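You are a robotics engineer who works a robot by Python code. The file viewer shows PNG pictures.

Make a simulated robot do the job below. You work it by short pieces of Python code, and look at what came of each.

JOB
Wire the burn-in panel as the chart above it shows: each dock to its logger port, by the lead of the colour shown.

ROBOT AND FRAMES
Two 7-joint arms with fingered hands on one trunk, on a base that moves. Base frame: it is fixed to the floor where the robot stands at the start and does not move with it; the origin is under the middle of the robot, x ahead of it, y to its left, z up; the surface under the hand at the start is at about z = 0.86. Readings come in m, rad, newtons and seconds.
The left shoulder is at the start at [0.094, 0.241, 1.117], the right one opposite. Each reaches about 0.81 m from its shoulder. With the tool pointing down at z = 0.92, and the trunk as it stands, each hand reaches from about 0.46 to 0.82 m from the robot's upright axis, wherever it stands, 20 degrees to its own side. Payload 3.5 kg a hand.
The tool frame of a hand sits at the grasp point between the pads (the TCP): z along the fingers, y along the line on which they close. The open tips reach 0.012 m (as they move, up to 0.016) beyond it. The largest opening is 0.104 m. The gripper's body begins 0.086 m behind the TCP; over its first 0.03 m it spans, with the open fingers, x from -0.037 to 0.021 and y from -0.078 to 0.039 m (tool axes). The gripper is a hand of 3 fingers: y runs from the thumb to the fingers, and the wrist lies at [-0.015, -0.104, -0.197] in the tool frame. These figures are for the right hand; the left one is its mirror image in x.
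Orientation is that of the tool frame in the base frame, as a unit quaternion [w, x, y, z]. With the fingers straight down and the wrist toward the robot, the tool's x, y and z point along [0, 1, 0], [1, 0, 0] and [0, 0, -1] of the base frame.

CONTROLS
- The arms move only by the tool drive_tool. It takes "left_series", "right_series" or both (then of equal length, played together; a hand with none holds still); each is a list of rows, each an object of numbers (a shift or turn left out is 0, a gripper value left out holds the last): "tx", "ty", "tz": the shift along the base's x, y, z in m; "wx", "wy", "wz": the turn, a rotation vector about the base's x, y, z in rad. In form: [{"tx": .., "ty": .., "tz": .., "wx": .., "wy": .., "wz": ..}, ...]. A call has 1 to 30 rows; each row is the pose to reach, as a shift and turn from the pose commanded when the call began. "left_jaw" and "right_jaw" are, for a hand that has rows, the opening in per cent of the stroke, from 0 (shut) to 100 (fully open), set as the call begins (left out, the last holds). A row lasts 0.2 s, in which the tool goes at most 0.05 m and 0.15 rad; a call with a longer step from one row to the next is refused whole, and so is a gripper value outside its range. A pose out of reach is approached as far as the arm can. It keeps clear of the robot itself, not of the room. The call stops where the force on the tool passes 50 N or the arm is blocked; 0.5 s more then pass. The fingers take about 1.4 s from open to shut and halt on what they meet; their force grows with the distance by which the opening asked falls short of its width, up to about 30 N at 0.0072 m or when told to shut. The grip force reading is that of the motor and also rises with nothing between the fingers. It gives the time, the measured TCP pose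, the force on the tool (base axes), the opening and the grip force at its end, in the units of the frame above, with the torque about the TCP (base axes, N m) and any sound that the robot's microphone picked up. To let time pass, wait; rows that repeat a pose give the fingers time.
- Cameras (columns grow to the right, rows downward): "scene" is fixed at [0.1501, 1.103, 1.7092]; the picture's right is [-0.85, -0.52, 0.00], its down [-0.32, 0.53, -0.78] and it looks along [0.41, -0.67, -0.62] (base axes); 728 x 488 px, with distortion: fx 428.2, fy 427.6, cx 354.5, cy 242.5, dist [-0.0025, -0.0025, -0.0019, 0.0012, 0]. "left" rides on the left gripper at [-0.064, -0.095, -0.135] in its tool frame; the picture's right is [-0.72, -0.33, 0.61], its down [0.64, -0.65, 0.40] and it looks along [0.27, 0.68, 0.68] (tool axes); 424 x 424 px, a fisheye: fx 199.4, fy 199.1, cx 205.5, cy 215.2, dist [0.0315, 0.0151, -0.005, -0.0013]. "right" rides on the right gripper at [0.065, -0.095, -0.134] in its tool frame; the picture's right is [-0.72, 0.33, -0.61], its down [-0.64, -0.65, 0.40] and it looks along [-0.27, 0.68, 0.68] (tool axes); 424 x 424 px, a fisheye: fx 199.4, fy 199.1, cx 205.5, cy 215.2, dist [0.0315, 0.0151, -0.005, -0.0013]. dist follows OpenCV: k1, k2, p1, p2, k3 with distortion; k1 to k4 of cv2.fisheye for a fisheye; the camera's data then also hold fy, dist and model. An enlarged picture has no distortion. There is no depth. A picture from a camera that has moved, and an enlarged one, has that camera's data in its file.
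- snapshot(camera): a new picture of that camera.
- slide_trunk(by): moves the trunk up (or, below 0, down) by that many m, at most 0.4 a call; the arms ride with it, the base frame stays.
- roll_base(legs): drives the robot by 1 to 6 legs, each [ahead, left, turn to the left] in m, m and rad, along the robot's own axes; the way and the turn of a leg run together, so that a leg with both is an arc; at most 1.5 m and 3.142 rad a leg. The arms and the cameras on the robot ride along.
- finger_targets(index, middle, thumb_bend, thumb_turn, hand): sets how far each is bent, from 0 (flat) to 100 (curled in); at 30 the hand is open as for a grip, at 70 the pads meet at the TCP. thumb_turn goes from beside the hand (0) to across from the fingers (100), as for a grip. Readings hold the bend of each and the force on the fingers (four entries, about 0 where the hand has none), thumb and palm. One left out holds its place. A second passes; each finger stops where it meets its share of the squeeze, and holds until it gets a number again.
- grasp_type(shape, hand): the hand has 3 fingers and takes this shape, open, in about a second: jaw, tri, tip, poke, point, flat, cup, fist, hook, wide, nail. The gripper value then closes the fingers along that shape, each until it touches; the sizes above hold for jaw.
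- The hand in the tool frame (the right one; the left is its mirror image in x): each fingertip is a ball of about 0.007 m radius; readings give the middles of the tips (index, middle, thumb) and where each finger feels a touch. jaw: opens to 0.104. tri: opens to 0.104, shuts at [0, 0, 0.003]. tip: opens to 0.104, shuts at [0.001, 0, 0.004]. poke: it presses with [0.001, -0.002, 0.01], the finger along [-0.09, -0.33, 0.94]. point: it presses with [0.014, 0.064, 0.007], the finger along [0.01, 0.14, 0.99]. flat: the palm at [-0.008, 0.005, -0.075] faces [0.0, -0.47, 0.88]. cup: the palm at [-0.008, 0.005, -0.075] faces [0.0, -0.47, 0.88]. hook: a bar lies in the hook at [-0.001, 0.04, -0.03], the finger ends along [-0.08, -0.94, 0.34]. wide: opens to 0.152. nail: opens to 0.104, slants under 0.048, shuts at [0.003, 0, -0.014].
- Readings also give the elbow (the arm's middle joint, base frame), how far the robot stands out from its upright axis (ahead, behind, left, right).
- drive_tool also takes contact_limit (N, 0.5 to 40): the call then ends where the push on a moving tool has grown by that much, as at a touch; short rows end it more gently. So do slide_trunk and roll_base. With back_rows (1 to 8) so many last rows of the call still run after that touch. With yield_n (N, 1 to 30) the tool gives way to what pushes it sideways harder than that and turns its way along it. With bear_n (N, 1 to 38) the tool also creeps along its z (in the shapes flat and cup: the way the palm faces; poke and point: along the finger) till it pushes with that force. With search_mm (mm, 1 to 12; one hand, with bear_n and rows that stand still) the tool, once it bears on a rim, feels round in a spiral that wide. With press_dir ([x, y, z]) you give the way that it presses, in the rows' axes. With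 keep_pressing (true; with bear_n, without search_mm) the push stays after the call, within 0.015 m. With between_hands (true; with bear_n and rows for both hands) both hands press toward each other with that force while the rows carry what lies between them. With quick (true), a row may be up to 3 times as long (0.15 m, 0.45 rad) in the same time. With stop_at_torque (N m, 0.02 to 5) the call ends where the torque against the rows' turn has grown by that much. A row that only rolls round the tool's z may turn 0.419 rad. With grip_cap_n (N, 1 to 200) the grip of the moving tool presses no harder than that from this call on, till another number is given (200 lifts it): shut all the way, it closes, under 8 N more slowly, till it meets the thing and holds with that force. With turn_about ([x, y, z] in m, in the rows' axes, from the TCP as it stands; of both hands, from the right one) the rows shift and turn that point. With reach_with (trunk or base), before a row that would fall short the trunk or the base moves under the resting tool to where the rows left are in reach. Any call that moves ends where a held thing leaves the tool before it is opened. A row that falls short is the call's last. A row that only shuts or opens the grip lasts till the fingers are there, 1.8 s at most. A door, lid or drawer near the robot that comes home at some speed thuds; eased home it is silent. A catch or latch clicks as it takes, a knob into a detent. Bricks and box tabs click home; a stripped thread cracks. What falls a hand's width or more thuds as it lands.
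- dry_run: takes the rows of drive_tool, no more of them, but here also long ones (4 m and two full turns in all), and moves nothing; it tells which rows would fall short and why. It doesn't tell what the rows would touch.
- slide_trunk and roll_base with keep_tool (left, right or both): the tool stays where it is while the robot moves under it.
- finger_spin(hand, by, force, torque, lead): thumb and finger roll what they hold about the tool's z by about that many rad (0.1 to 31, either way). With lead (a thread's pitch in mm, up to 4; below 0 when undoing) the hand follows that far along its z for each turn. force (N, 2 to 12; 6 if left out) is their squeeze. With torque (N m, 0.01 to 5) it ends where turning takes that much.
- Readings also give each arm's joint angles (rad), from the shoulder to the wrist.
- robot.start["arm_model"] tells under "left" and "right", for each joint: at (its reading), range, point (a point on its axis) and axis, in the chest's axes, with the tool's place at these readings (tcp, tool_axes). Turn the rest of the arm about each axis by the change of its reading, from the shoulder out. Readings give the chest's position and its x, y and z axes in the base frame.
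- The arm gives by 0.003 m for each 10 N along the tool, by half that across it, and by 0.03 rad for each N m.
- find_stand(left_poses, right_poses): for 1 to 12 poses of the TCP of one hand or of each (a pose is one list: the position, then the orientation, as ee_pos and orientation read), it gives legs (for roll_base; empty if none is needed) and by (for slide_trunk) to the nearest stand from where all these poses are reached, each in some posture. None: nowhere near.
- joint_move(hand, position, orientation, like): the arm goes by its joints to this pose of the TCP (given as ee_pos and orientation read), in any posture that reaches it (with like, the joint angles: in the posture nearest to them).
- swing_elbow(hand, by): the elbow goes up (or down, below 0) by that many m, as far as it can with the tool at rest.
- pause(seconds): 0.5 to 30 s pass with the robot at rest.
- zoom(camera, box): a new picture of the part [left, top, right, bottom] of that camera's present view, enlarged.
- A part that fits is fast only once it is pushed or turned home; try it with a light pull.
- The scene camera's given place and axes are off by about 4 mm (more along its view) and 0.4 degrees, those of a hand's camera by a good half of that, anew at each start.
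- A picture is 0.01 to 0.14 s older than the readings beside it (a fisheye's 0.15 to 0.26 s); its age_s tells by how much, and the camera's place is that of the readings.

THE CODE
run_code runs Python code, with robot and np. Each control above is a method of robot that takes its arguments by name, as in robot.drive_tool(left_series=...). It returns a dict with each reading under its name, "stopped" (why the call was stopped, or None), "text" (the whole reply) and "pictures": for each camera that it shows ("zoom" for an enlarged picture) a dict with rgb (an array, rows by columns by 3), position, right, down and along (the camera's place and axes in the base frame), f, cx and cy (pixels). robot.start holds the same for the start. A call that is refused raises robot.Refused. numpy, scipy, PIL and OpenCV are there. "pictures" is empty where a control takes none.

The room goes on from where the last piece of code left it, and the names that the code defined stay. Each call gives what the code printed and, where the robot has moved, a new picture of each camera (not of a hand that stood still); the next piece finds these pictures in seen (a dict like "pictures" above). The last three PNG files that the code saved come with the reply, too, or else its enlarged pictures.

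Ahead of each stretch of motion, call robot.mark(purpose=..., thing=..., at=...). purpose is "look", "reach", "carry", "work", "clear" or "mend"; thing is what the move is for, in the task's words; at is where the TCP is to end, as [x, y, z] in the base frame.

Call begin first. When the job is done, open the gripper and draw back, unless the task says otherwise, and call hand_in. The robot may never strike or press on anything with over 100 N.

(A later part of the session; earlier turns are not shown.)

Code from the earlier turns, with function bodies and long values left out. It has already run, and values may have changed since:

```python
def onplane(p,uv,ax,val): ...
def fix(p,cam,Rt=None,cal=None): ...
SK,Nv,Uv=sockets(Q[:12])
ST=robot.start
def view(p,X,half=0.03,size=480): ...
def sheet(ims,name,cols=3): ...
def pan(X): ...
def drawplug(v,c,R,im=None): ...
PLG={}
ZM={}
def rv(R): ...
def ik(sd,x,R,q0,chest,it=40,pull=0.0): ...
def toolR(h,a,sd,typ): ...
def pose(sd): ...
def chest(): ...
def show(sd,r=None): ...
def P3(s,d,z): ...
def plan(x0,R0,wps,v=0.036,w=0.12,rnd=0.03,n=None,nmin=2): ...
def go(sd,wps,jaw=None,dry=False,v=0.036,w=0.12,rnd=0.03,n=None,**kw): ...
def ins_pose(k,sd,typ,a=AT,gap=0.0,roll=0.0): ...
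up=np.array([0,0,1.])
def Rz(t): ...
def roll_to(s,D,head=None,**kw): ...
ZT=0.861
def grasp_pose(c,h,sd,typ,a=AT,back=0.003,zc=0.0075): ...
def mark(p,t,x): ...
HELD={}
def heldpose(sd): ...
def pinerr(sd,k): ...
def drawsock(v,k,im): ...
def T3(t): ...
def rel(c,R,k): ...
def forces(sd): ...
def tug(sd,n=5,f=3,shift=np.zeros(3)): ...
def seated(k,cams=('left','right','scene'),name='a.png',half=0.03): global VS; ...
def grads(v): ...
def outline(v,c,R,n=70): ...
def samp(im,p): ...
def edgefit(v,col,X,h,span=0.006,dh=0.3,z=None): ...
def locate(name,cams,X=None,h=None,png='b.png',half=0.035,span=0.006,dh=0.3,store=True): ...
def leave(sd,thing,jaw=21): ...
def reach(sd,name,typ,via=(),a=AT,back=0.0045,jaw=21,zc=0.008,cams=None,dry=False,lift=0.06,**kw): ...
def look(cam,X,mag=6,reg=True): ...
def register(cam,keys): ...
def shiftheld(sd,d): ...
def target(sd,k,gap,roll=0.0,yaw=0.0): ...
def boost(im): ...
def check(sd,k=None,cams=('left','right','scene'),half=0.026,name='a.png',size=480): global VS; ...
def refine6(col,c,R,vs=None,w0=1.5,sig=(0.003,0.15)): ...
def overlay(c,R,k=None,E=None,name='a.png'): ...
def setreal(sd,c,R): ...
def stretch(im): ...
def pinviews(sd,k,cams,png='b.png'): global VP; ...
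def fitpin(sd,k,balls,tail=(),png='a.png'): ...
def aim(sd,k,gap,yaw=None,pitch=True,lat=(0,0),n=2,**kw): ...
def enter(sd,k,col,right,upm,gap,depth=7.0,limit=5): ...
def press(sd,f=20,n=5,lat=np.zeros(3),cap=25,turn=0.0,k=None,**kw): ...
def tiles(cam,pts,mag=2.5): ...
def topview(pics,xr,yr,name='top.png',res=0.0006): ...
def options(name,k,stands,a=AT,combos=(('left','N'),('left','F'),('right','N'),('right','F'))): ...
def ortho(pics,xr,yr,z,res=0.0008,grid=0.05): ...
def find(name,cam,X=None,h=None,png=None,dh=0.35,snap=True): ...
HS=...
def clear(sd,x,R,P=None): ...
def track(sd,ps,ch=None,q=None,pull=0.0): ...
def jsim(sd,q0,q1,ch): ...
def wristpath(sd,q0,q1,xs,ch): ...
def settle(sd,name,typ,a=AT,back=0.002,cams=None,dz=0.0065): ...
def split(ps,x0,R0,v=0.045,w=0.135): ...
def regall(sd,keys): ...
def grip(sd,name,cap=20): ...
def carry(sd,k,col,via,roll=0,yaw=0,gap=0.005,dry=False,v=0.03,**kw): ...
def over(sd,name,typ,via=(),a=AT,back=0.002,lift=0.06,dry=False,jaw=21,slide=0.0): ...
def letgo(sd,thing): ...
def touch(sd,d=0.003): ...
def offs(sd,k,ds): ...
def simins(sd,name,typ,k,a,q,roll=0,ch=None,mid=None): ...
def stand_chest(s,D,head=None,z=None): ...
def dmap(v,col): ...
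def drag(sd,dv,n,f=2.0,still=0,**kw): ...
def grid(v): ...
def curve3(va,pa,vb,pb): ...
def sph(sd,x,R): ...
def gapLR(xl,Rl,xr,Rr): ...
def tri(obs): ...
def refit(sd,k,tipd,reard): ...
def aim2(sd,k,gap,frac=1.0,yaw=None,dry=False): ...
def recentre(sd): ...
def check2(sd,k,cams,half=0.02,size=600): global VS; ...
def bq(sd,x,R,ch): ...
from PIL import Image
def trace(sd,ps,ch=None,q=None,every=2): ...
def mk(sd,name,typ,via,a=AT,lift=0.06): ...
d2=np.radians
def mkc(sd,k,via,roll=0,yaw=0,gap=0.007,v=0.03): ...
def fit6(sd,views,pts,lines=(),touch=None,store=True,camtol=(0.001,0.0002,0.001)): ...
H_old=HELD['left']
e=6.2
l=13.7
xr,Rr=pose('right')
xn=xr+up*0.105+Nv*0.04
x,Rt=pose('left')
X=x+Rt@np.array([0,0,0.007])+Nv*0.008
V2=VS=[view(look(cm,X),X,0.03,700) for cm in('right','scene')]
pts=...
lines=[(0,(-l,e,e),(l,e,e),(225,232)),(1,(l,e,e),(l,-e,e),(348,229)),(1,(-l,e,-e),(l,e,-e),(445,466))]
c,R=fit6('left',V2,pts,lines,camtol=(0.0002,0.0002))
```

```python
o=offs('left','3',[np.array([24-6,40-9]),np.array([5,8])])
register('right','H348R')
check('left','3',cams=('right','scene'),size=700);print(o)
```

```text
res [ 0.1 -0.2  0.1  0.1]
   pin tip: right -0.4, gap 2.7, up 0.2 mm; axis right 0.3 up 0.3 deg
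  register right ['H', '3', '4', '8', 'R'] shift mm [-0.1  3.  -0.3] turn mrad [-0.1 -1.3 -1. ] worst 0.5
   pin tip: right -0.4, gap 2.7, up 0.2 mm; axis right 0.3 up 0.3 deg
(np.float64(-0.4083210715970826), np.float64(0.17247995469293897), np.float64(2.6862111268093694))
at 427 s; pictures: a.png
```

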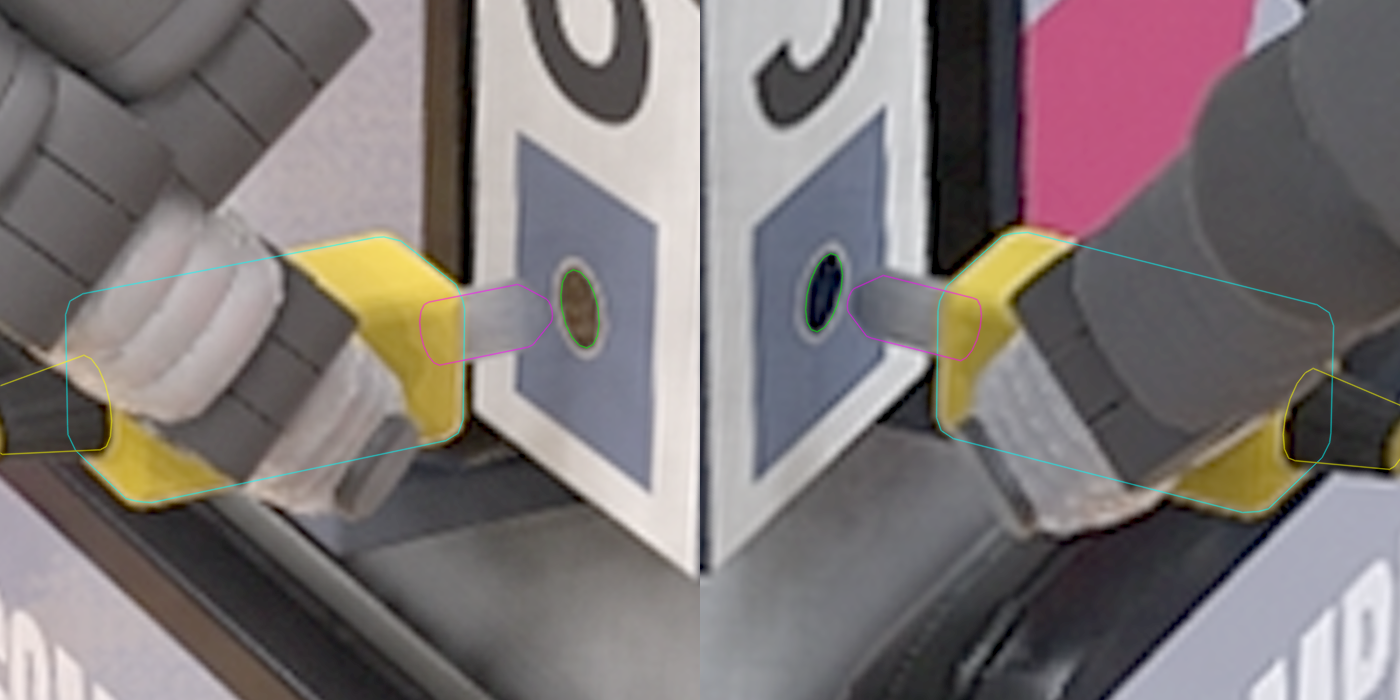

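```python
d=enter('left','3','yellow',-0.4,0.3,2.7)
register('right','H48R');seated('3',('right','scene'),name='a.png')
```

```text
left t 428.9 stop: stopped in row 5 (left hand): the force on the tool changed by as much as was asked; the commanded pose now lies on the row's line, as far along as the tool got | tcp [0.8091 0.216  1.0992] pan [0.3553 0.0437 0.1981] F [-0.9, 3.0, 1.0] w 0.0075 grip 19.2 
   q [1.241, 0.55, -1.063, 1.433, 1.379, -0.913, -1.173] elbow [0.4443, 0.4325, 1.2111]
   force right -3.1 out 0.4 up 1.0 [15.7, 0.0, 0.0, 0.0, 18.3, 0.1] [-0.0032, 0.0085, 0.004] [0.0, -0.0124, 0.0019]
   depth by the arm 4.2 mm
  register right ['H', '4', '8', 'R'] shift mm [-0.2  3.2 -0.2] turn mrad [-0.3 -1.7 -0.8] worst 0.5
at 429 s; pictures: scene, left, a.png
```

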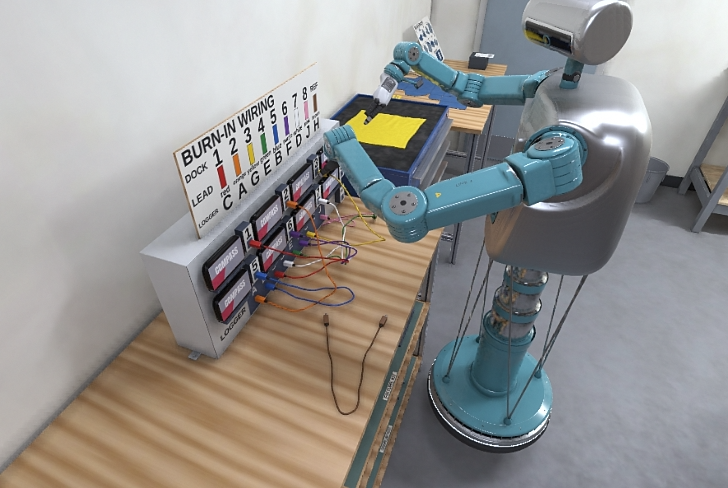

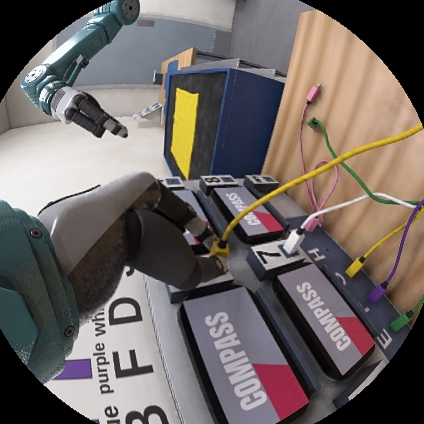

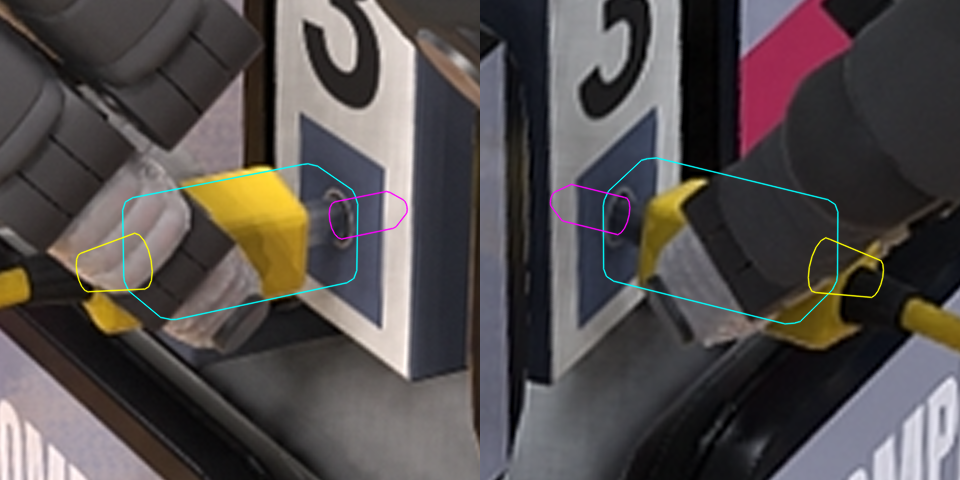

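```python
ok=press('left',19,n=6,turn=0.07,lat=-Uv*0.0005+up*0.0006,k='3');print(ok)
seated('3',('right','scene'),name='a.png')
```

```text
left t 430.6 stop: None | tcp [0.8133 0.2133 1.1   ] pan [0.3587 0.04   0.1989] F [-15.4, -2.8, 0.2] w 0.0075 grip 25.0 
   q [1.253, 0.524, -1.077, 1.422, 1.309, -0.908, -1.068] elbow [0.4486, 0.428, 1.212]
   force right 0.1 out 15.7 up 0.2 [23.9, 0.0, 0.0, 0.0, 26.4, 0.0] [-0.0009, 0.0103, 0.0034] [-0.0042, -0.0106, 0.0018]
   went 3.7 mm
False
at 431 s; pictures: scene, left, a.png
```

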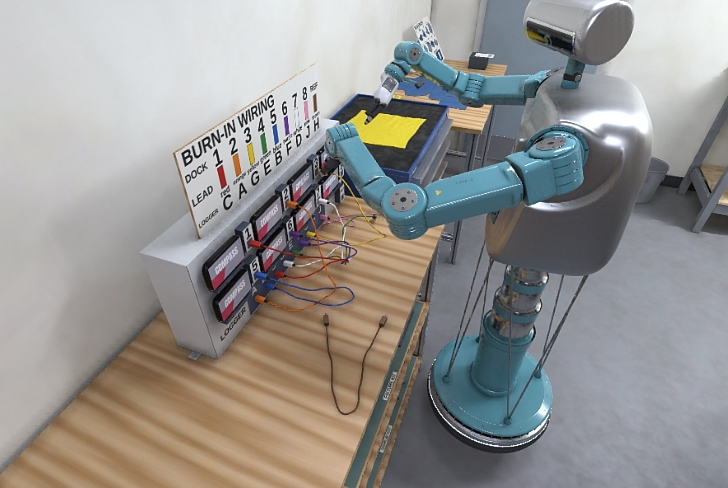

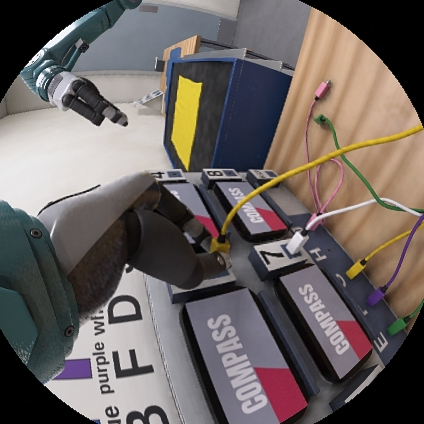

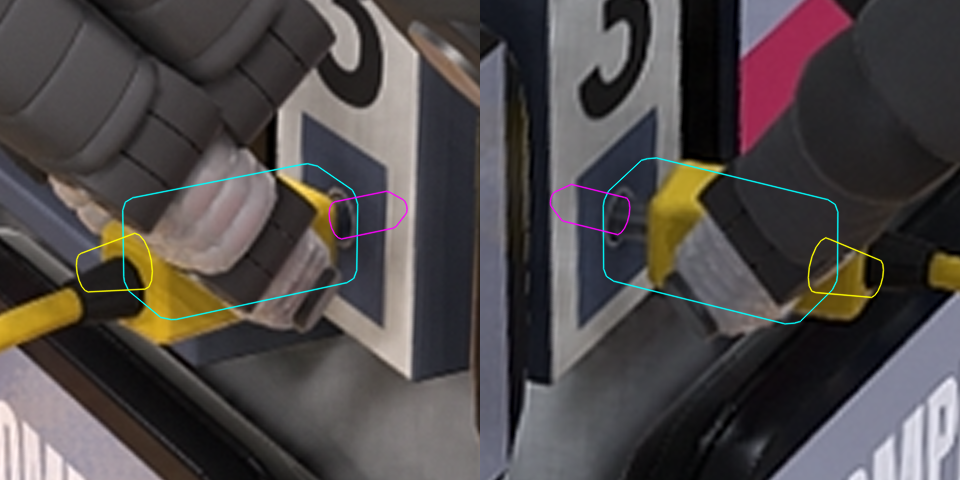

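```python
ok=press('left',19,n=6,turn=-0.04,lat=-Uv*0.0016,k='3');print(ok)
seated('3',('right','scene'),name='a.png')
```

```text
left t 432.0 stop: None | tcp [0.8146 0.2138 1.1008] pan [0.3584 0.0387 0.1997] F [-17.6, -3.1, 2.4] w 0.0081 grip 25.2 
   q [1.253, 0.522, -1.065, 1.393, 1.363, -0.915, -1.148] elbow [0.4445, 0.4271, 1.2085]
   force right -0.0 out 17.9 up 2.4 [25.3, 0.0, 0.1, 0.1, 26.4, 0.0] [-0.0009, 0.0103, 0.0034] [-0.0042, -0.0106, 0.0018]
   went 1.4 mm
False
at 432 s; pictures: scene, a.png
```

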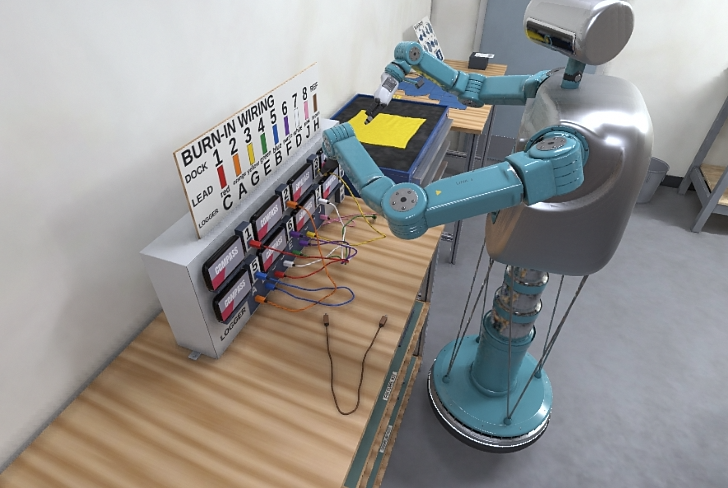

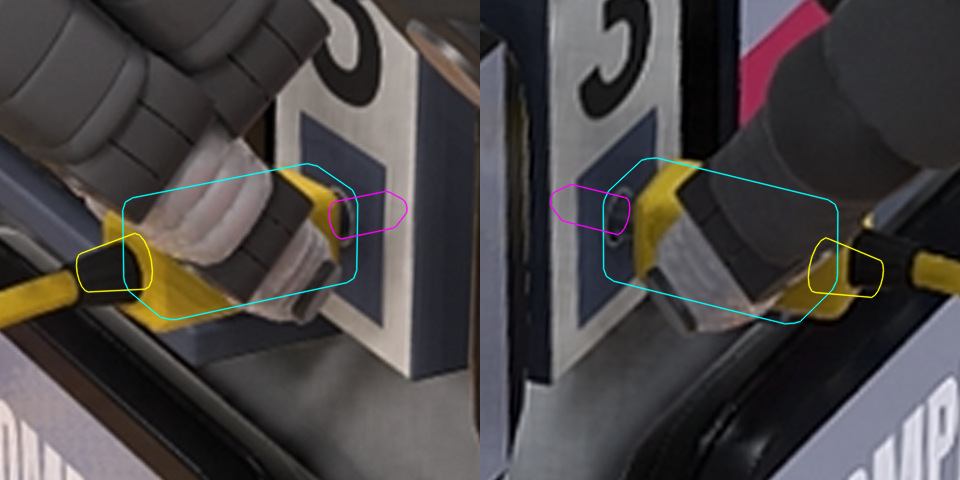

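```python
ok=press('left',20,n=6,turn=-0.02,lat=-Uv*0.0016,k='3');print(ok)
seated('3',('right','scene'),name='a.png')
```

```text
left t 433.5 stop: None | tcp [0.8201 0.2171 1.1008] pan [0.3561 0.0327 0.1997] F [-17.2, -4.8, 1.4] w 0.0082 grip 24.5 
   q [1.262, 0.506, -1.056, 1.344, 1.405, -0.93, -1.213] elbow [0.4479, 0.425, 1.2109]
   ! heard: snap
   force right 1.7 out 17.8 up 1.4 [25.7, 0.0, 0.0, 0.0, 24.9, 0.1] [-0.0009, 0.0103, 0.0034] [-0.0046, -0.0106, 0.002]
   went 6.0 mm
True
at 434 s; pictures: scene, left, a.png
```

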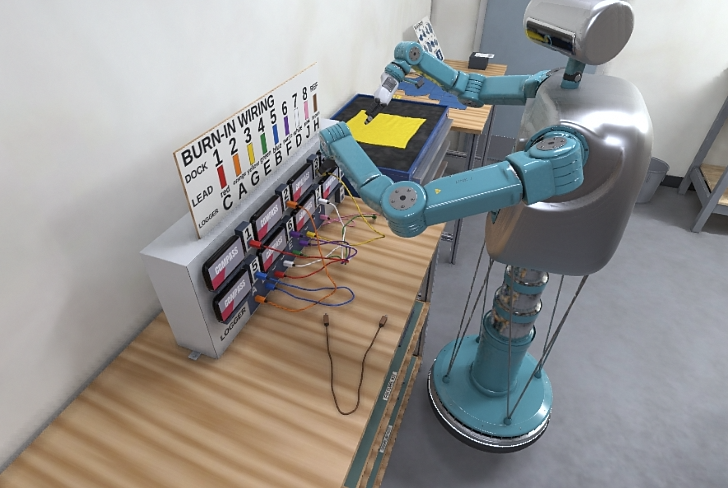

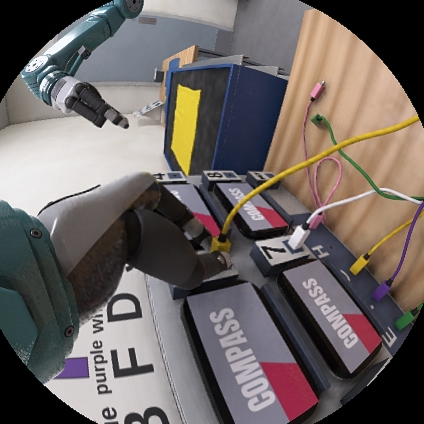

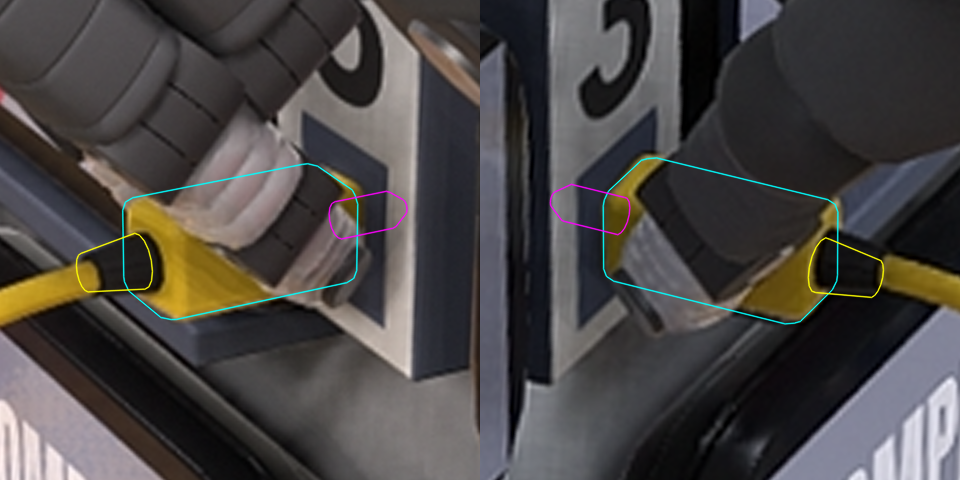

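```python
mark('work','light pull on the yellow plug in dock 3',pose('left')[0]-Nv*0.004)
tug('left',n=4,f=2.5)
seated('3',('right','scene'),name='a.png')
ims=[]
for nm in('brown1','brown2'): ims+=find(nm,'scene',snap=False,dh=0.3)
sheet(ims,'b.png',2)
X=P3(0.33,0.13,ZT+0.06);v=view(look('right',X,2),X,0.22,900);Image.fromarray(v['rgb']).save('c.png')
```

```text
left t 434.8 stop: None | tcp [0.8145 0.2178 1.0992] pan [0.3545 0.0381 0.1981] F [6.6, -1.6, -0.9] w 0.0078 grip 25.4 
   q [1.244, 0.536, -1.054, 1.403, 1.379, -0.916, -1.178] elbow [0.4444, 0.4316, 1.2078]
   force right 2.7 out -6.2 up -0.9 [24.5, 0.0, 0.0, 0.1, 22.6, 0.0] [-0.0009, 0.0103, 0.0034] [-0.0006, -0.0117, 0.0013]
   mean [-0.59, -2.56, -0.04]
   brown1 scene [0.6056 0.517  0.867 ] -52.9 deg, err 0.06, edges 0.83
   brown2 scene [0.4778 0.4436 0.867 ] -82.6 deg, err 0.05, edges 1.00
at 435 s; pictures: scene, right, left, a.png, b.png, c.png
```

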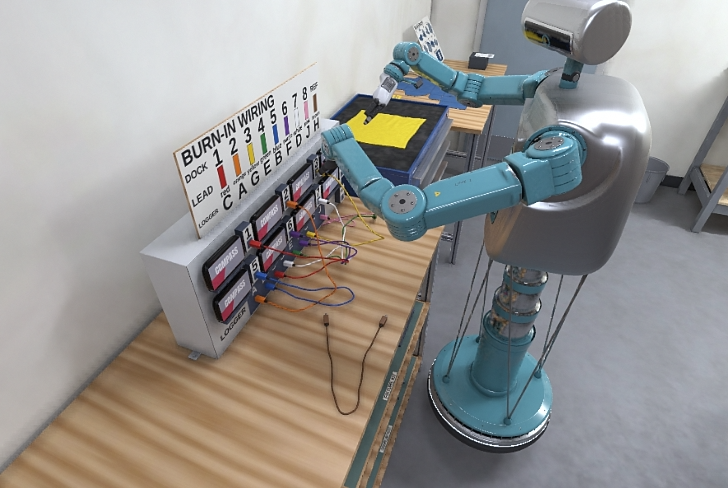

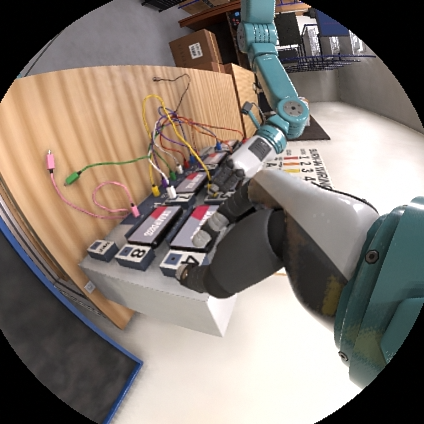

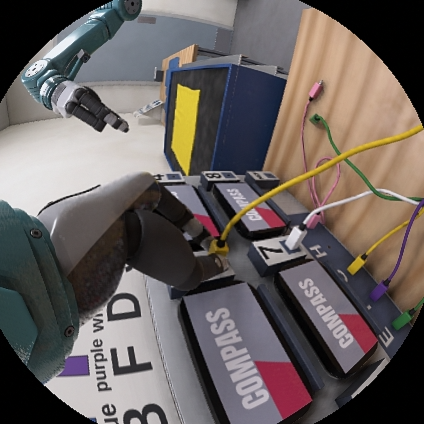

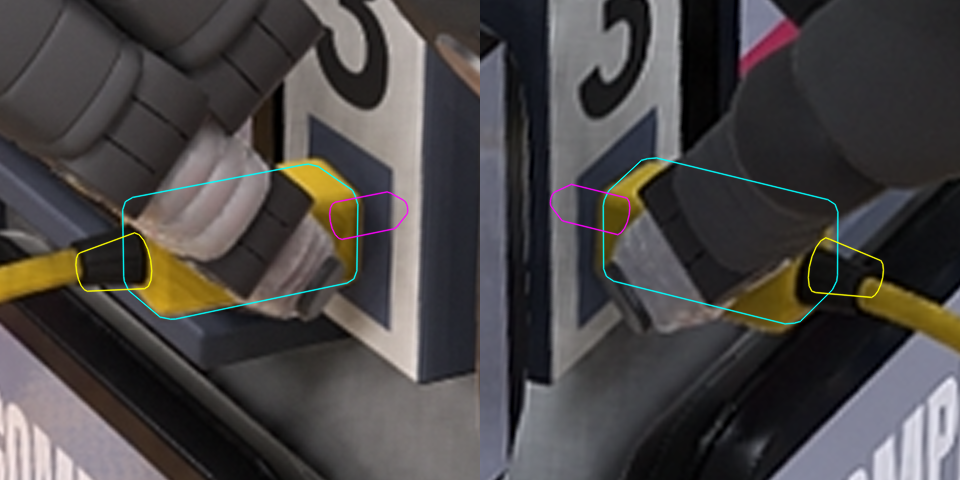

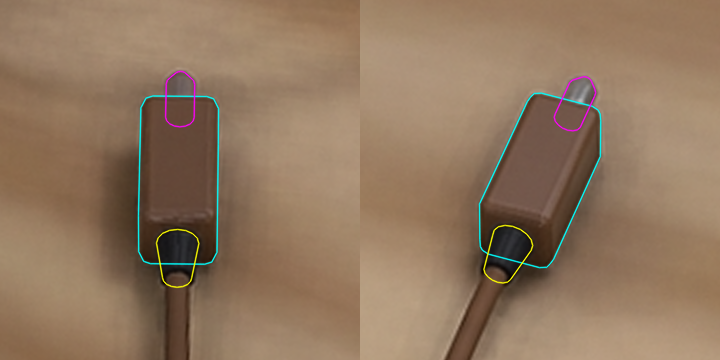

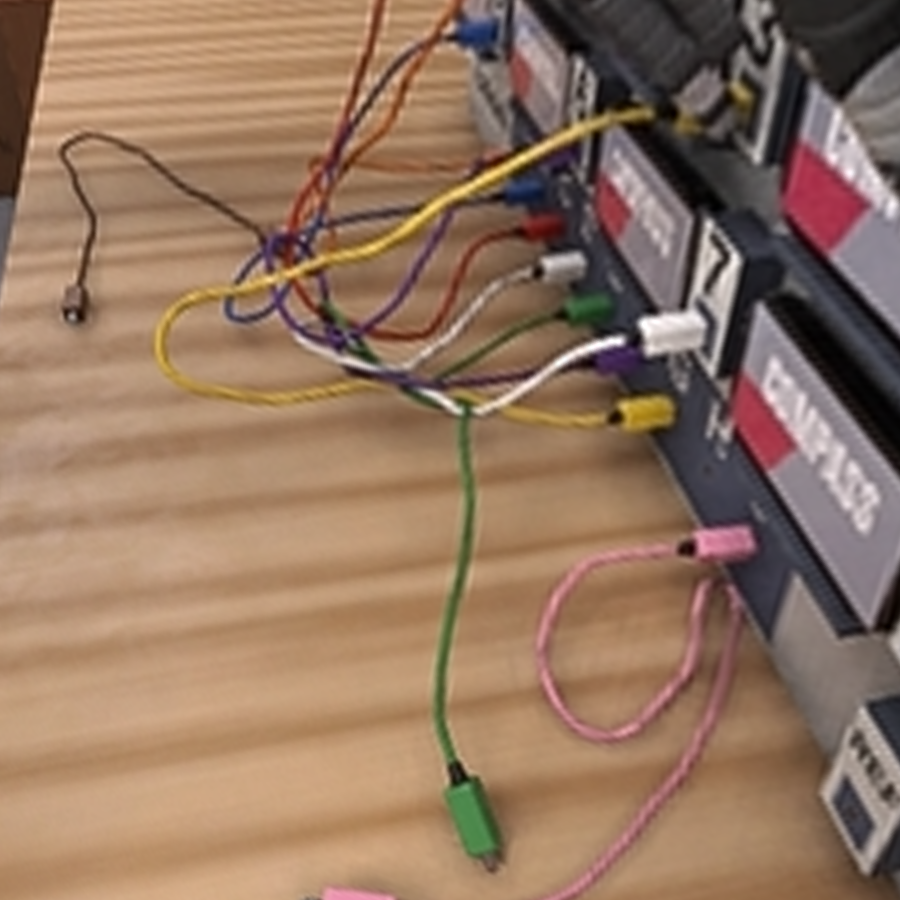

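```python
sp=fix(robot.snapshot(camera='scene')['pictures']['scene'],'scene');ims=[]
for nm,px,h in (('green2',(373,217),-60),('pink2',(391,218),170)):
    X=onplane(sp,np.array(px,float),2,ZT+0.0065);print(nm,X,pan(X))
    ims+=find(nm,'scene',X[:2],h,dh=0.7)
    ims+=locate(nm,('right',),png=None,store=False,span=0.006,dh=0.5)
sheet(ims,'a.png',4)
for n in('green2','pink2'):print(n,PLG[n][0],pan(PLG[n][0]),np.degrees(PLG[n][1]))
sts=[(0.33,0.664),(0.40,0.664),(0.449,0.664),(0.5,0.664),(0.55,0.664)]
options('green2','4',sts,combos=(('right','N'),('left','N'),('left','F')))
options('green2','4',sts,a=d2(30),combos=(('right','N'),))
options('pink2','8',sts)
```

```text
green2 [0.7317 0.0516 0.8675] [ 0.5036  0.1487 -0.0336]
   green2 scene [0.7383 0.0419 0.867 ] -18.1 deg, err 0.29, edges 0.52
   green2 right [0.7418 0.0349 0.867 ] 18.9 deg, err 0.13, edges 0.45
pink2 [0.6761 0.0251 0.8675] [ 0.52    0.2081 -0.0336]
   pink2 scene [0.6809 0.0257 0.867 ] 160.1 deg, err 0.27, edges 0.28
   pink2 right [0.6775 0.0257 0.867 ] 169.3 deg, err 0.10, edges 0.98
green2 [0.7383 0.0419 0.867 ] [ 0.5143  0.1439 -0.0341] -18.12715878282376
pink2 [0.6809 0.0257 0.867 ] [ 0.5202  0.2033 -0.0341] 160.14810920557932
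green2 -> 4 [(0.33, 0.664), (0.4, 0.664), (0.449, 0.664), (0.5, 0.664), (0.55, 0.664)]
   right N  0.47/ 0.78 |  0.51/ 0.75 |  0.58/ 0.77 |  0.61/ 0.81 |  0.46/ 0.67   wrist s,d [0.56 0.34]
   left  N  0.05/   -- |  0.42/ 0.28 |  0.57/ 0.45 |  0.73/ 0.61 |  0.82/ 0.75   wrist s,d [0.32 0.21]
   left  F    --/   -- |    --/   -- |  0.12/   -- |  0.25/   -- |  0.25/ 0.08   wrist s,d [0.56 0.34]
green2 -> 4 [(0.33, 0.664), (0.4, 0.664), (0.449, 0.664), (0.5, 0.664), (0.55, 0.664)]
   right N  0.51/ 0.84 |  0.55/ 0.87 |  0.61/ 0.86 |  0.63/ 0.75 |  0.49/ 0.60   wrist s,d [0.58 0.32]
pink2 -> 8 [(0.33, 0.664), (0.4, 0.664), (0.449, 0.664), (0.5, 0.664), (0.55, 0.664)]
   left  N    --/   -- |    --/ 0.21 |    --/ 0.41 |    --/ 0.58 |    --/ 0.72   wrist s,d [0.71 0.14]
   left  F    --/   -- |    --/   -- |    --/   -- |    --/   -- |    --/   --   wrist s,d [0.48 0.  ]
   right N    --/ 0.88 |    --/ 0.87 |    --/ 0.88 |    --/ 0.78 |    --/ 0.64   wrist s,d [0.48 0.  ]
   right F  0.03/ 0.51 |  0.23/ 0.45 |  0.25/ 0.29 |  0.19/ 0.08 |  0.01/   --   wrist s,d [0.71 0.14]
at 435 s; pictures: a.png
```

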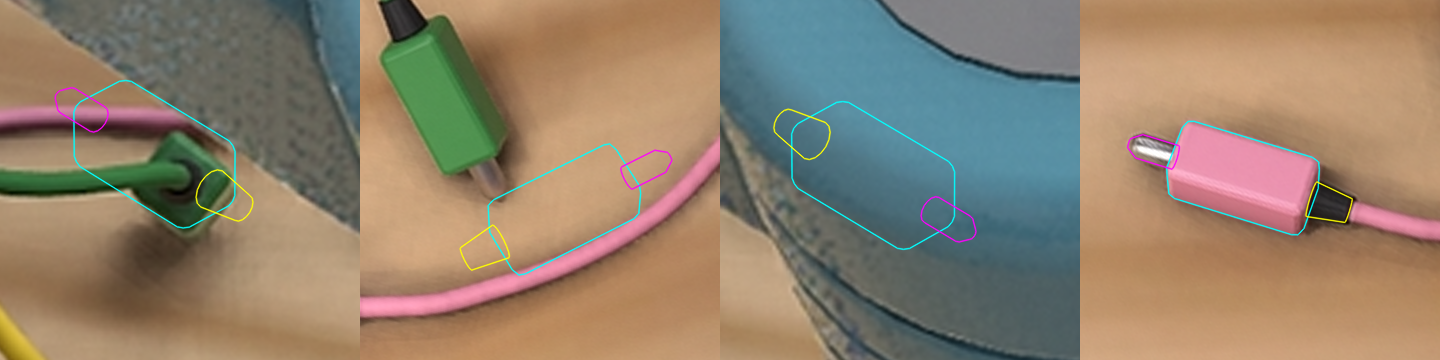

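```python
PLG['pink2']=(np.array([0.6775,0.0257,0.867]),d2(169.3))
print(HS.round(3))
def obst(sd,x,R,segs):
    A,ra=sph(sd,x,R);out=[]
    for a,b,r in segs:
        t=np.clip((A-a)@(b-a)/((b-a)@(b-a)),0,1);D=np.linalg.norm(A-(a+t[:,None]*(b-a)),axis=1)-ra-r;out.append((round(float(D.min()),3),int(D.argmin())))
    return out
seg=lambda k:(SK[k]-Nv*0.003,SK[k]-Nv*0.034,0.007)
for a in(44,48,52):
    xg,Rg=grasp_pose(*PLG['brown1'],'left','F',d2(a));print('lean',a,'bench clear',clear('left',xg,Rg))
    for roll in(0,-0.15,-0.3):
        xi,Ri=ins_pose('H','left','F',d2(a),roll=roll)
        print('  roll',roll,np.round(clear('left',xi,Ri),3),obst('left',xi,Ri,[seg('7'),seg('J'),seg('G')]),[bq('left',xi,Ri,stand_chest(s,0.664))[:5] for s in(0.449,0.48,0.5,0.53,0.56)])
```

```text
[[ 0.     0.018  0.003  0.009]
 [ 0.    -0.02   0.003  0.009]
 [ 0.     0.04  -0.02   0.011]
 [-0.011  0.03  -0.022  0.011]
 [ 0.     0.035 -0.06   0.018]
 [ 0.    -0.035 -0.03   0.013]
 [ 0.    -0.05  -0.07   0.022]
 [-0.005 -0.02  -0.1    0.035]
 [-0.008 -0.05  -0.13   0.04 ]
 [-0.015 -0.104 -0.197  0.045]
 [ 0.069 -0.105 -0.144  0.014]
 [ 0.04  -0.1   -0.165  0.01 ]]
lean 44 bench clear (np.float64(0.15244887072290605), np.float64(0.007127520710564782))
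  roll 0 [0.008 0.04 ] [(0.004, 7), (0.009, 5), (0.002, 2)] ['--', '0.17 ', '0.29 ', '0.40 ', '0.37 ']
  roll -0.15 [0.008 0.036] [(0.0, 7), (0.015, 1), (-0.004, 2)] ['0.21 ', '0.37 ', '0.44 ', '0.40 ', '0.37 ']
  roll -0.3 [0.008 0.031] [(0.0, 7), (0.016, 1), (-0.01, 2)] ['0.38 ', '0.45 ', '0.43 ', '0.40 ', '0.36 ']
lean 48 bench clear (np.float64(0.15296441401804162), np.float64(0.005328725743175455))
  roll 0 [0.008 0.038] [(0.011, 7), (0.008, 5), (0.001, 2)] ['-0.19', '0.20 ', '0.32 ', '0.35 ', '0.31 ']
  roll -0.15 [0.008 0.034] [(0.007, 7), (0.014, 5), (-0.005, 2)] ['0.24 ', '0.37 ', '0.38 ', '0.34 ', '0.30 ']
  roll -0.3 [0.008 0.029] [(0.007, 7), (0.016, 1), (-0.01, 2)] ['0.37 ', '0.39 ', '0.37 ', '0.33 ', '0.29 ']
lean 52 bench clear (np.float64(0.15344177967332537), np.float64(0.0034869181114257734))
  roll 0 [0.008 0.036] [(0.017, 7), (0.007, 5), (-0.0, 2)] ['-0.18', '0.22 ', '0.32 ', '0.30 ', '0.27 ']
  roll -0.15 [0.008 0.032] [(0.014, 7), (0.013, 5), (-0.006, 2)] ['0.25 ', '0.35 ', '0.33 ', '0.29 ', '0.26 ']
  roll -0.3 [0.008 0.027] [(0.014, 7), (0.016, 1), (-0.01, 2)] ['0.36 ', '0.34 ', '0.31 ', '0.27 ', '0.26 ']
at 435 s; pictures: none, as the robot has not moved
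```

```python
import time
def score(sd,ps,q=None,ch=None):
    q=np.array(ST[sd+'_joint angles'] if q is None else q);ch=ch or chest();rg=ZM[sd][4];m=9;E=0;dq=0;cl=9
    for x,R in ps:
        q1,e,P=ik(sd,x,R,q,ch,10,0.0);dq=max(dq,np.abs(q1-q).max());q=q1;E=max(E,e);m=min(m,np.minimum(q-rg[:,0],rg[:,1]-q).min())
    return m,E,dq,q
aH=d2(47)
x,R=pose('left');xg,Rg=grasp_pose(*PLG['brown1'],'left','F',aH);print(bq('left',xg,Rg,chest()))
res=[]
t0=time.time()
for h1,a1,h2,a2 in [(40,25,95,-15),(50,30,110,-10),(35,10,85,-30),(60,25,115,-25),(30,30,90,0),(45,15,100,-30)]:
    via=[(x-R[:,2]*0.045,0),(P3(0.27,0.17,ZT+0.29),toolR(d2(h1),d2(a1),'left','N')),(P3(0.09,0.22,ZT+0.21),toolR(d2(h2),d2(a2),'left','N'))]
    ps=mk('left','brown1','F',via,a=aH,lift=0.07);s=score('left',ps);print(h1,a1,h2,a2,len(ps),np.round(s[:3],3),s[3].round(2))
print(time.time()-t0)
```

```text
0.86 [-0.    0.9  -0.16  1.31  1.9  -0.43 -0.08]
40 25 95 -15 27 [0.301 0.    0.402] [ 0.12  1.12 -0.56  1.35  2.53 -0.23 -0.44]
50 30 110 -10 28 [0.293 0.    0.688] [ 0.01  1.   -0.28  1.35  2.04 -0.34 -0.1 ]
35 10 85 -30 27 [0.041 0.    0.17 ] [ 0.19  1.16 -0.69  1.35  2.8  -0.21 -0.65]
60 25 115 -25 28 [0.32  0.    0.617] [ 0.01  1.   -0.28  1.35  2.03 -0.34 -0.1 ]
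30 30 90 0 27 [0.348 0.    0.49 ] [ 0.1   1.1  -0.52  1.35  2.44 -0.24 -0.37]
45 15 100 -30 27 [0.147 0.    0.325] [ 0.16  1.14 -0.64  1.35  2.69 -0.22 -0.56]
0.9499084949493408
at 435 s; pictures: none, as the robot has not moved
```

```python
viaB=[(x-R[:,2]*0.045,0),(P3(0.27,0.17,ZT+0.29),toolR(d2(45),d2(28),'left','N')),(P3(0.09,0.22,ZT+0.21),toolR(d2(102),d2(-10),'left','N'))]
ps=mk('left','brown1','F',viaB,a=aH,lift=0.07);s=score('left',ps);print(s);qB=s[3];track('left',ps)
ch51=stand_chest(0.51,0.664)
xi,Ri=ins_pose('H','left','F',aH,gap=0.016,roll=-0.05)
x1=xg+up*0.11;s=score('left',[(xg+up*f,Rg) for f in np.linspace(0,0.11,5)],qB);q1=s[3];x1=x1+Uv*0.061
YL=[P3(0.355,0.06,ZT+0.235),P3(0.34,0.12,ZT+0.2),P3(0.32,0.2,ZT+0.11),P3(0.3,0.28,ZT+0.04)]
ysegs=[(YL[i],YL[i+1],0.002) for i in range(3)]
xr,Rr=pose('right');xr=xr+Uv*0.061
rng=np.random.default_rng(0);out=[];t0=time.time()
def carH(p):
    W=[(P3(0.2,p[0],ZT+p[1]),toolR(d2(p[2]),d2(p[3]),'left','F')),(P3(0.34,p[4],ZT+p[5]),toolR(d2(p[6]),d2(p[7]),'left','F')),
       (P3(0.44,p[8],ZT+p[9]),toolR(d2(p[10]),d2(p[11]),'left','F')),(P3(0.41,0.075,ZT+0.075),Ri),(xi-Nv*0.022+up*0.008+Uv*0.005,Ri),(xi,Ri)]
    return W
lo=np.array([0.16,0.17,-70,10,0.16,0.17,-60,10,0.10,0.10,-30,25]);hi=np.array([0.26,0.25,-20,60,0.26,0.25,0,60,0.16,0.17,15,60])
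def ev(p):
    ps=plan(x1,Rg,carH(p),v=0.034,rnd=0.03);m,E,dq,q=score('left',ps,q1,ch51)
    oy=min(min(o[0] for o in obst('left',a,b,ysegs)) for a,b in ps[:-5]);return min(m,0.3)-E*10+min(oy,0.03)*5-max(dq-0.35,0),m,E,dq,oy,len(ps)
for i in range(60):
    p=lo+(hi-lo)*rng.random(12);out.append((ev(p),p))
out.sort(key=lambda o:-o[0][0]);b=out[0]
for i in range(120):
    p=np.clip(b[1]+(hi-lo)*rng.normal(size=12)*0.15,lo,hi);r=ev(p)
    if r[0]>b[0][0]: b=(r,p)
print(np.round(b[0],3),b[1].round(2),time.time()-t0);pH=b[1]
ps=plan(x1,Rg,carH(pH),v=0.034,rnd=0.03);trace('left',ps,ch51,q1)
print([gapLR(a,b_,xr,Rr)[0] for a,b_ in ps[8::2]])
```

```text
(np.float64(0.3308913127954147), np.float64(4.077548802313476e-05), np.float64(0.5480654183800386), array([ 0.0853,  1.0902, -0.4819,  1.345 ,  2.3722, -0.2562, -0.3192]))
  track: err 0.0000 margin 0.33 (end 0.49) elbow z 1.150 panel 0.012 bench 0.015 [ 0.09  1.09 -0.48  1.35  2.37 -0.26 -0.32]
[ 0.257  0.194  0.     0.351  0.013 29.   ] [  0.16   0.22 -59.58  55.93   0.23   0.19 -60.    11.1    0.1    0.17 -30.    44.73] 29.384339570999146
0 [0.09 0.19 0.09] e0.000 m0.57 [ 0.3   1.45 -0.78  1.67  2.3  -0.11  0.1 ] el [0.2  0.5  1.25]
2 [0.14 0.18 0.13] e0.000 m0.73 [ 0.73  1.46 -1.17  1.78  1.82 -0.09  0.66] el [0.21 0.5  1.26]
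4 [0.19 0.16 0.16] e0.000 m0.65 [ 0.86  1.42 -1.19  1.87  1.37 -0.16  1.15] el [0.22 0.5  1.26]
6 [0.23 0.18 0.17] e0.000 m0.47 [ 0.84  1.38 -1.08  2.04  0.86 -0.46  1.61] el [0.23 0.5  1.25]
8 [0.27 0.2  0.16] e0.000 m0.30 [ 0.91  1.25 -1.07  2.21  0.7  -0.92  1.67] el [0.27 0.49 1.23]
10 [0.31 0.22 0.15] e0.000 m0.22 [ 1.01  1.02 -1.13  2.3   0.64 -1.37  1.67] el [0.33 0.47 1.21]
12 [0.35 0.22 0.15] e0.000 m0.25 [ 1.06  0.81 -1.2   2.26  0.56 -1.64  1.74] el [0.38 0.43 1.19]
14 [0.38 0.18 0.14] e0.000 m0.36 [ 1.01  0.7  -1.2   2.15  0.39 -1.59  1.91] el [0.39 0.41 1.17]
16 [0.41 0.14 0.14] e0.000 m0.46 [ 0.96  0.57 -1.2   2.    0.22 -1.54  2.1 ] el [0.41 0.37 1.15]
18 [0.44 0.1  0.13] e0.000 m0.52 [ 0.92  0.43 -1.19  1.83  0.05 -1.49  2.29] el [0.42 0.34 1.13]
20 [0.43 0.09 0.1 ] e0.000 m0.42 [ 0.87  0.31 -1.19  1.67 -0.08 -1.58  2.45] el [0.43 0.3  1.11]
22 [0.42 0.08 0.07] e0.000 m0.35 [ 0.84  0.18 -1.18  1.46 -0.18 -1.66  2.61] el [0.43 0.26 1.1 ]
24 [0.41 0.08 0.04] e0.000 m0.23 [ 0.84  0.04 -1.15  1.18 -0.23 -1.68  2.78] el [0.44 0.22 1.1 ]
26 [0.36 0.06 0.01] e0.000 m0.20 [ 0.82  0.1  -1.13  1.1  -0.22 -1.56  2.8 ] el [0.44 0.24 1.09]
28 [0.35 0.04 0.  ] e0.000 m0.19 [ 0.86  0.07 -1.12  0.93 -0.21 -1.44  2.81] el [0.45 0.23 1.1 ]
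[np.float64(0.34), np.float64(0.281), np.float64(0.235), np.float64(0.198), np.float64(0.163), np.float64(0.131), np.float64(0.12), np.float64(0.114), np.float64(0.121), np.float64(0.171), np.float64(0.187)]
at 435 s; pictures: none, as the robot has not moved
```

```python
v0=letgo('left','yellow plug in dock 3');viaB[0]=v0
over('left','brown1','F',via=viaB,a=aH,lift=0.07)
c,h=PLG['brown1']
sheet([drawplug(v,c,Rz(h)) for v in[view(look(cm,c),c,0.03,400) for cm in('left','scene')]],'a.png')
```

```text
left t 437.2 stop: None | tcp [0.8147 0.2179 1.099 ] pan [0.3544 0.0378 0.1979] F [0.1, 0.4, 0.5] w 0.0202 grip 0.0 
   q [1.244, 0.532, -1.054, 1.396, 1.379, -0.918, -1.182] elbow [0.446, 0.4334, 1.2113]
   fingers [0.1, 0.0, 0.0, 0.0, 0.0, 0.0] [[0.0005, 0.0181, 0.0038], [0.0078, -0.0038, -0.0501], [0.0005, -0.0191, 0.003]]
left t 443.3 stop: None | tcp [0.6015 0.521  0.8816] pan [ 0.0186  0.1946 -0.0195] F [-0.5, -0.1, 0.2] w 0.0201 grip 0.1 
   q [0.07, 1.096, -0.468, 1.358, 2.367, -0.255, -0.311] elbow [0.1955, 0.5184, 1.1505]
at 443 s; pictures: scene, left, a.png
```

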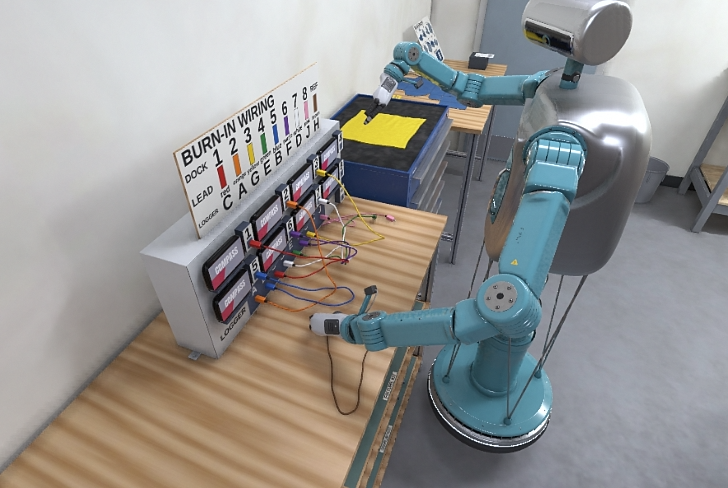

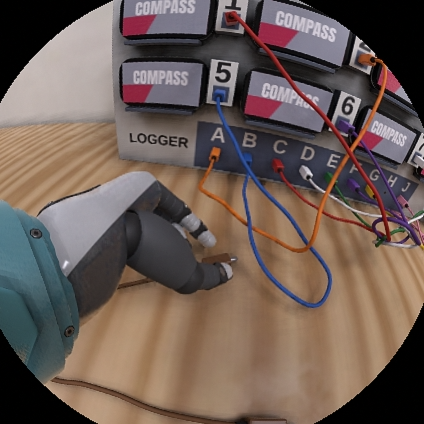

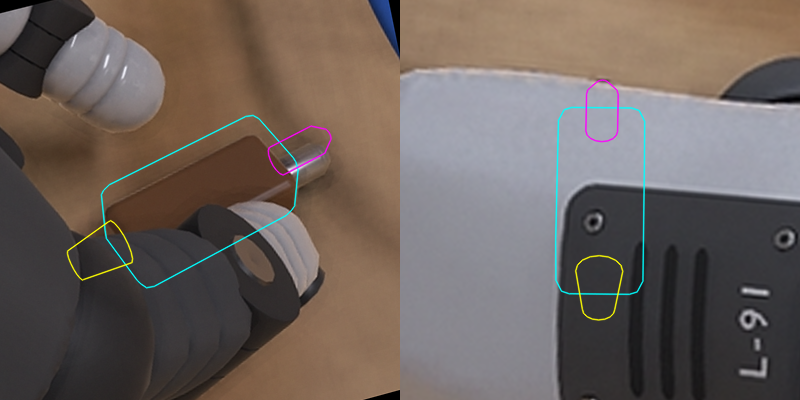

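```python
settle('left','brown1','F',a=aH,dz=0.005,cams=('left','right'))
```

```text
left t 444.6 stop: stopped in row 3 (left hand): the force on the tool changed by as much as was asked; the commanded pose now lies on the row's line, as far along as the tool got | tcp [0.6038 0.5217 0.872 ] pan [ 0.0184  0.1923 -0.0291] F [-0.2, -0.1, 0.5] w 0.0201 grip 0.2 
   q [0.094, 1.065, -0.48, 1.319, 2.342, -0.264, -0.319] elbow [0.1981, 0.5133, 1.1389]
   tips z [0.8691 0.87  ]
at 445 s; pictures: scene, left, a.png
```

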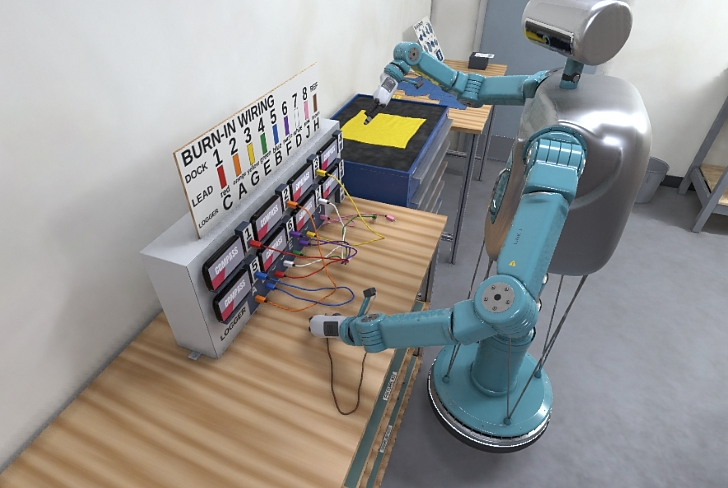

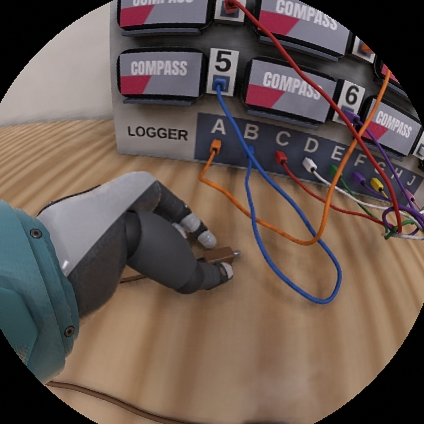

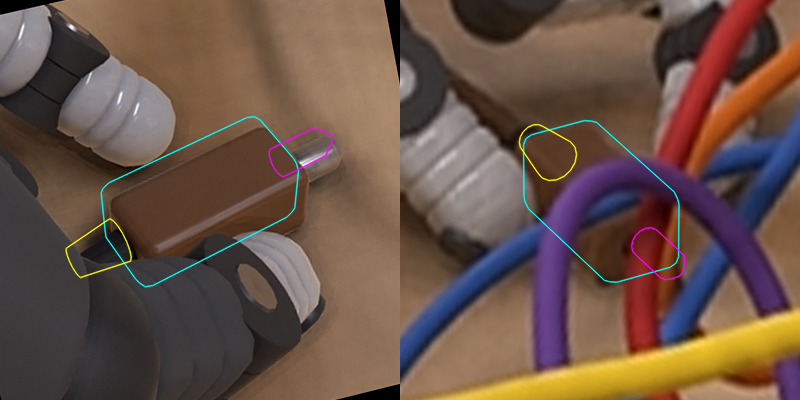

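```python
ok=grip('left','brown1')
if ok:
    x,R=pose('left');mark('carry','brown lead to logger port H',ins_pose('H','left','F',aH)[0])
    go('left',[(x+up*0.11,R)]);forces('left');recentre('left')
    roll_to(0.51,0.664);show('left');show('right')
    check('left',cams=('left','scene'))
```

```text
left t 445.3 stop: None | tcp [0.6037 0.522  0.8724] pan [ 0.0181  0.1923 -0.0287] F [-0.6, 0.8, 2.0] w 0.0013 grip 12.3 
   q [0.094, 1.066, -0.48, 1.321, 2.342, -0.265, -0.318] elbow [0.1981, 0.5133, 1.1389]
   fingers [2.8, 0.0, 0.0, 0.0, 2.8, 0.1] [[-0.0013, 0.0107, 0.0062], [0.0084, -0.003, -0.048], [-0.0013, -0.0139, 0.0047]]
held at [ 0.0004 -0.0016  0.0074]
   square grip
left t 447.0 stop: None | tcp [0.603  0.5209 0.9812] pan [0.019  0.1932 0.0801] F [-0.1, -0.2, 0.3] w 0.0079 grip 9.2 
   q [0.103, 1.452, -0.574, 1.662, 2.368, -0.119, 0.002] elbow [0.1879, 0.5522, 1.2471]
   force right 0.2 out 0.1 up 0.3 [8.7, 0.1, 0.0, 0.1, 8.8, 0.0] [-0.0009, 0.0107, 0.0036] [-0.0009, -0.0127, 0.0029]
base None [0.2258, -0.0508, 0.179] [ 0.5158  0.6647 -0.9011] chest [0.2489, -0.0475, 1.2999]
left t 448.5 stop: None | tcp [0.6128 0.4608 0.9824] pan [0.0799 0.1941 0.0813] F [-0.2, 0.9, 0.7] w 0.0079 grip 8.8 
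   q [0.11, 1.45, -0.583, 1.66, 2.363, -0.119, 0.007] elbow [0.1977, 0.4921, 1.248]
right t 448.5 stop: None | tcp [ 0.8106 -0.0816  1.1768] pan [0.6486 0.0944 0.2757] F [0.5, -0.2, -0.4] w 0.0236 grip 0.0 
   q [1.223, 0.599, -0.752, 1.597, 1.415, -1.316, -1.084] elbow [0.5817, -0.3874, 1.2129]
at 449 s; pictures: scene, right, left, a.png
```

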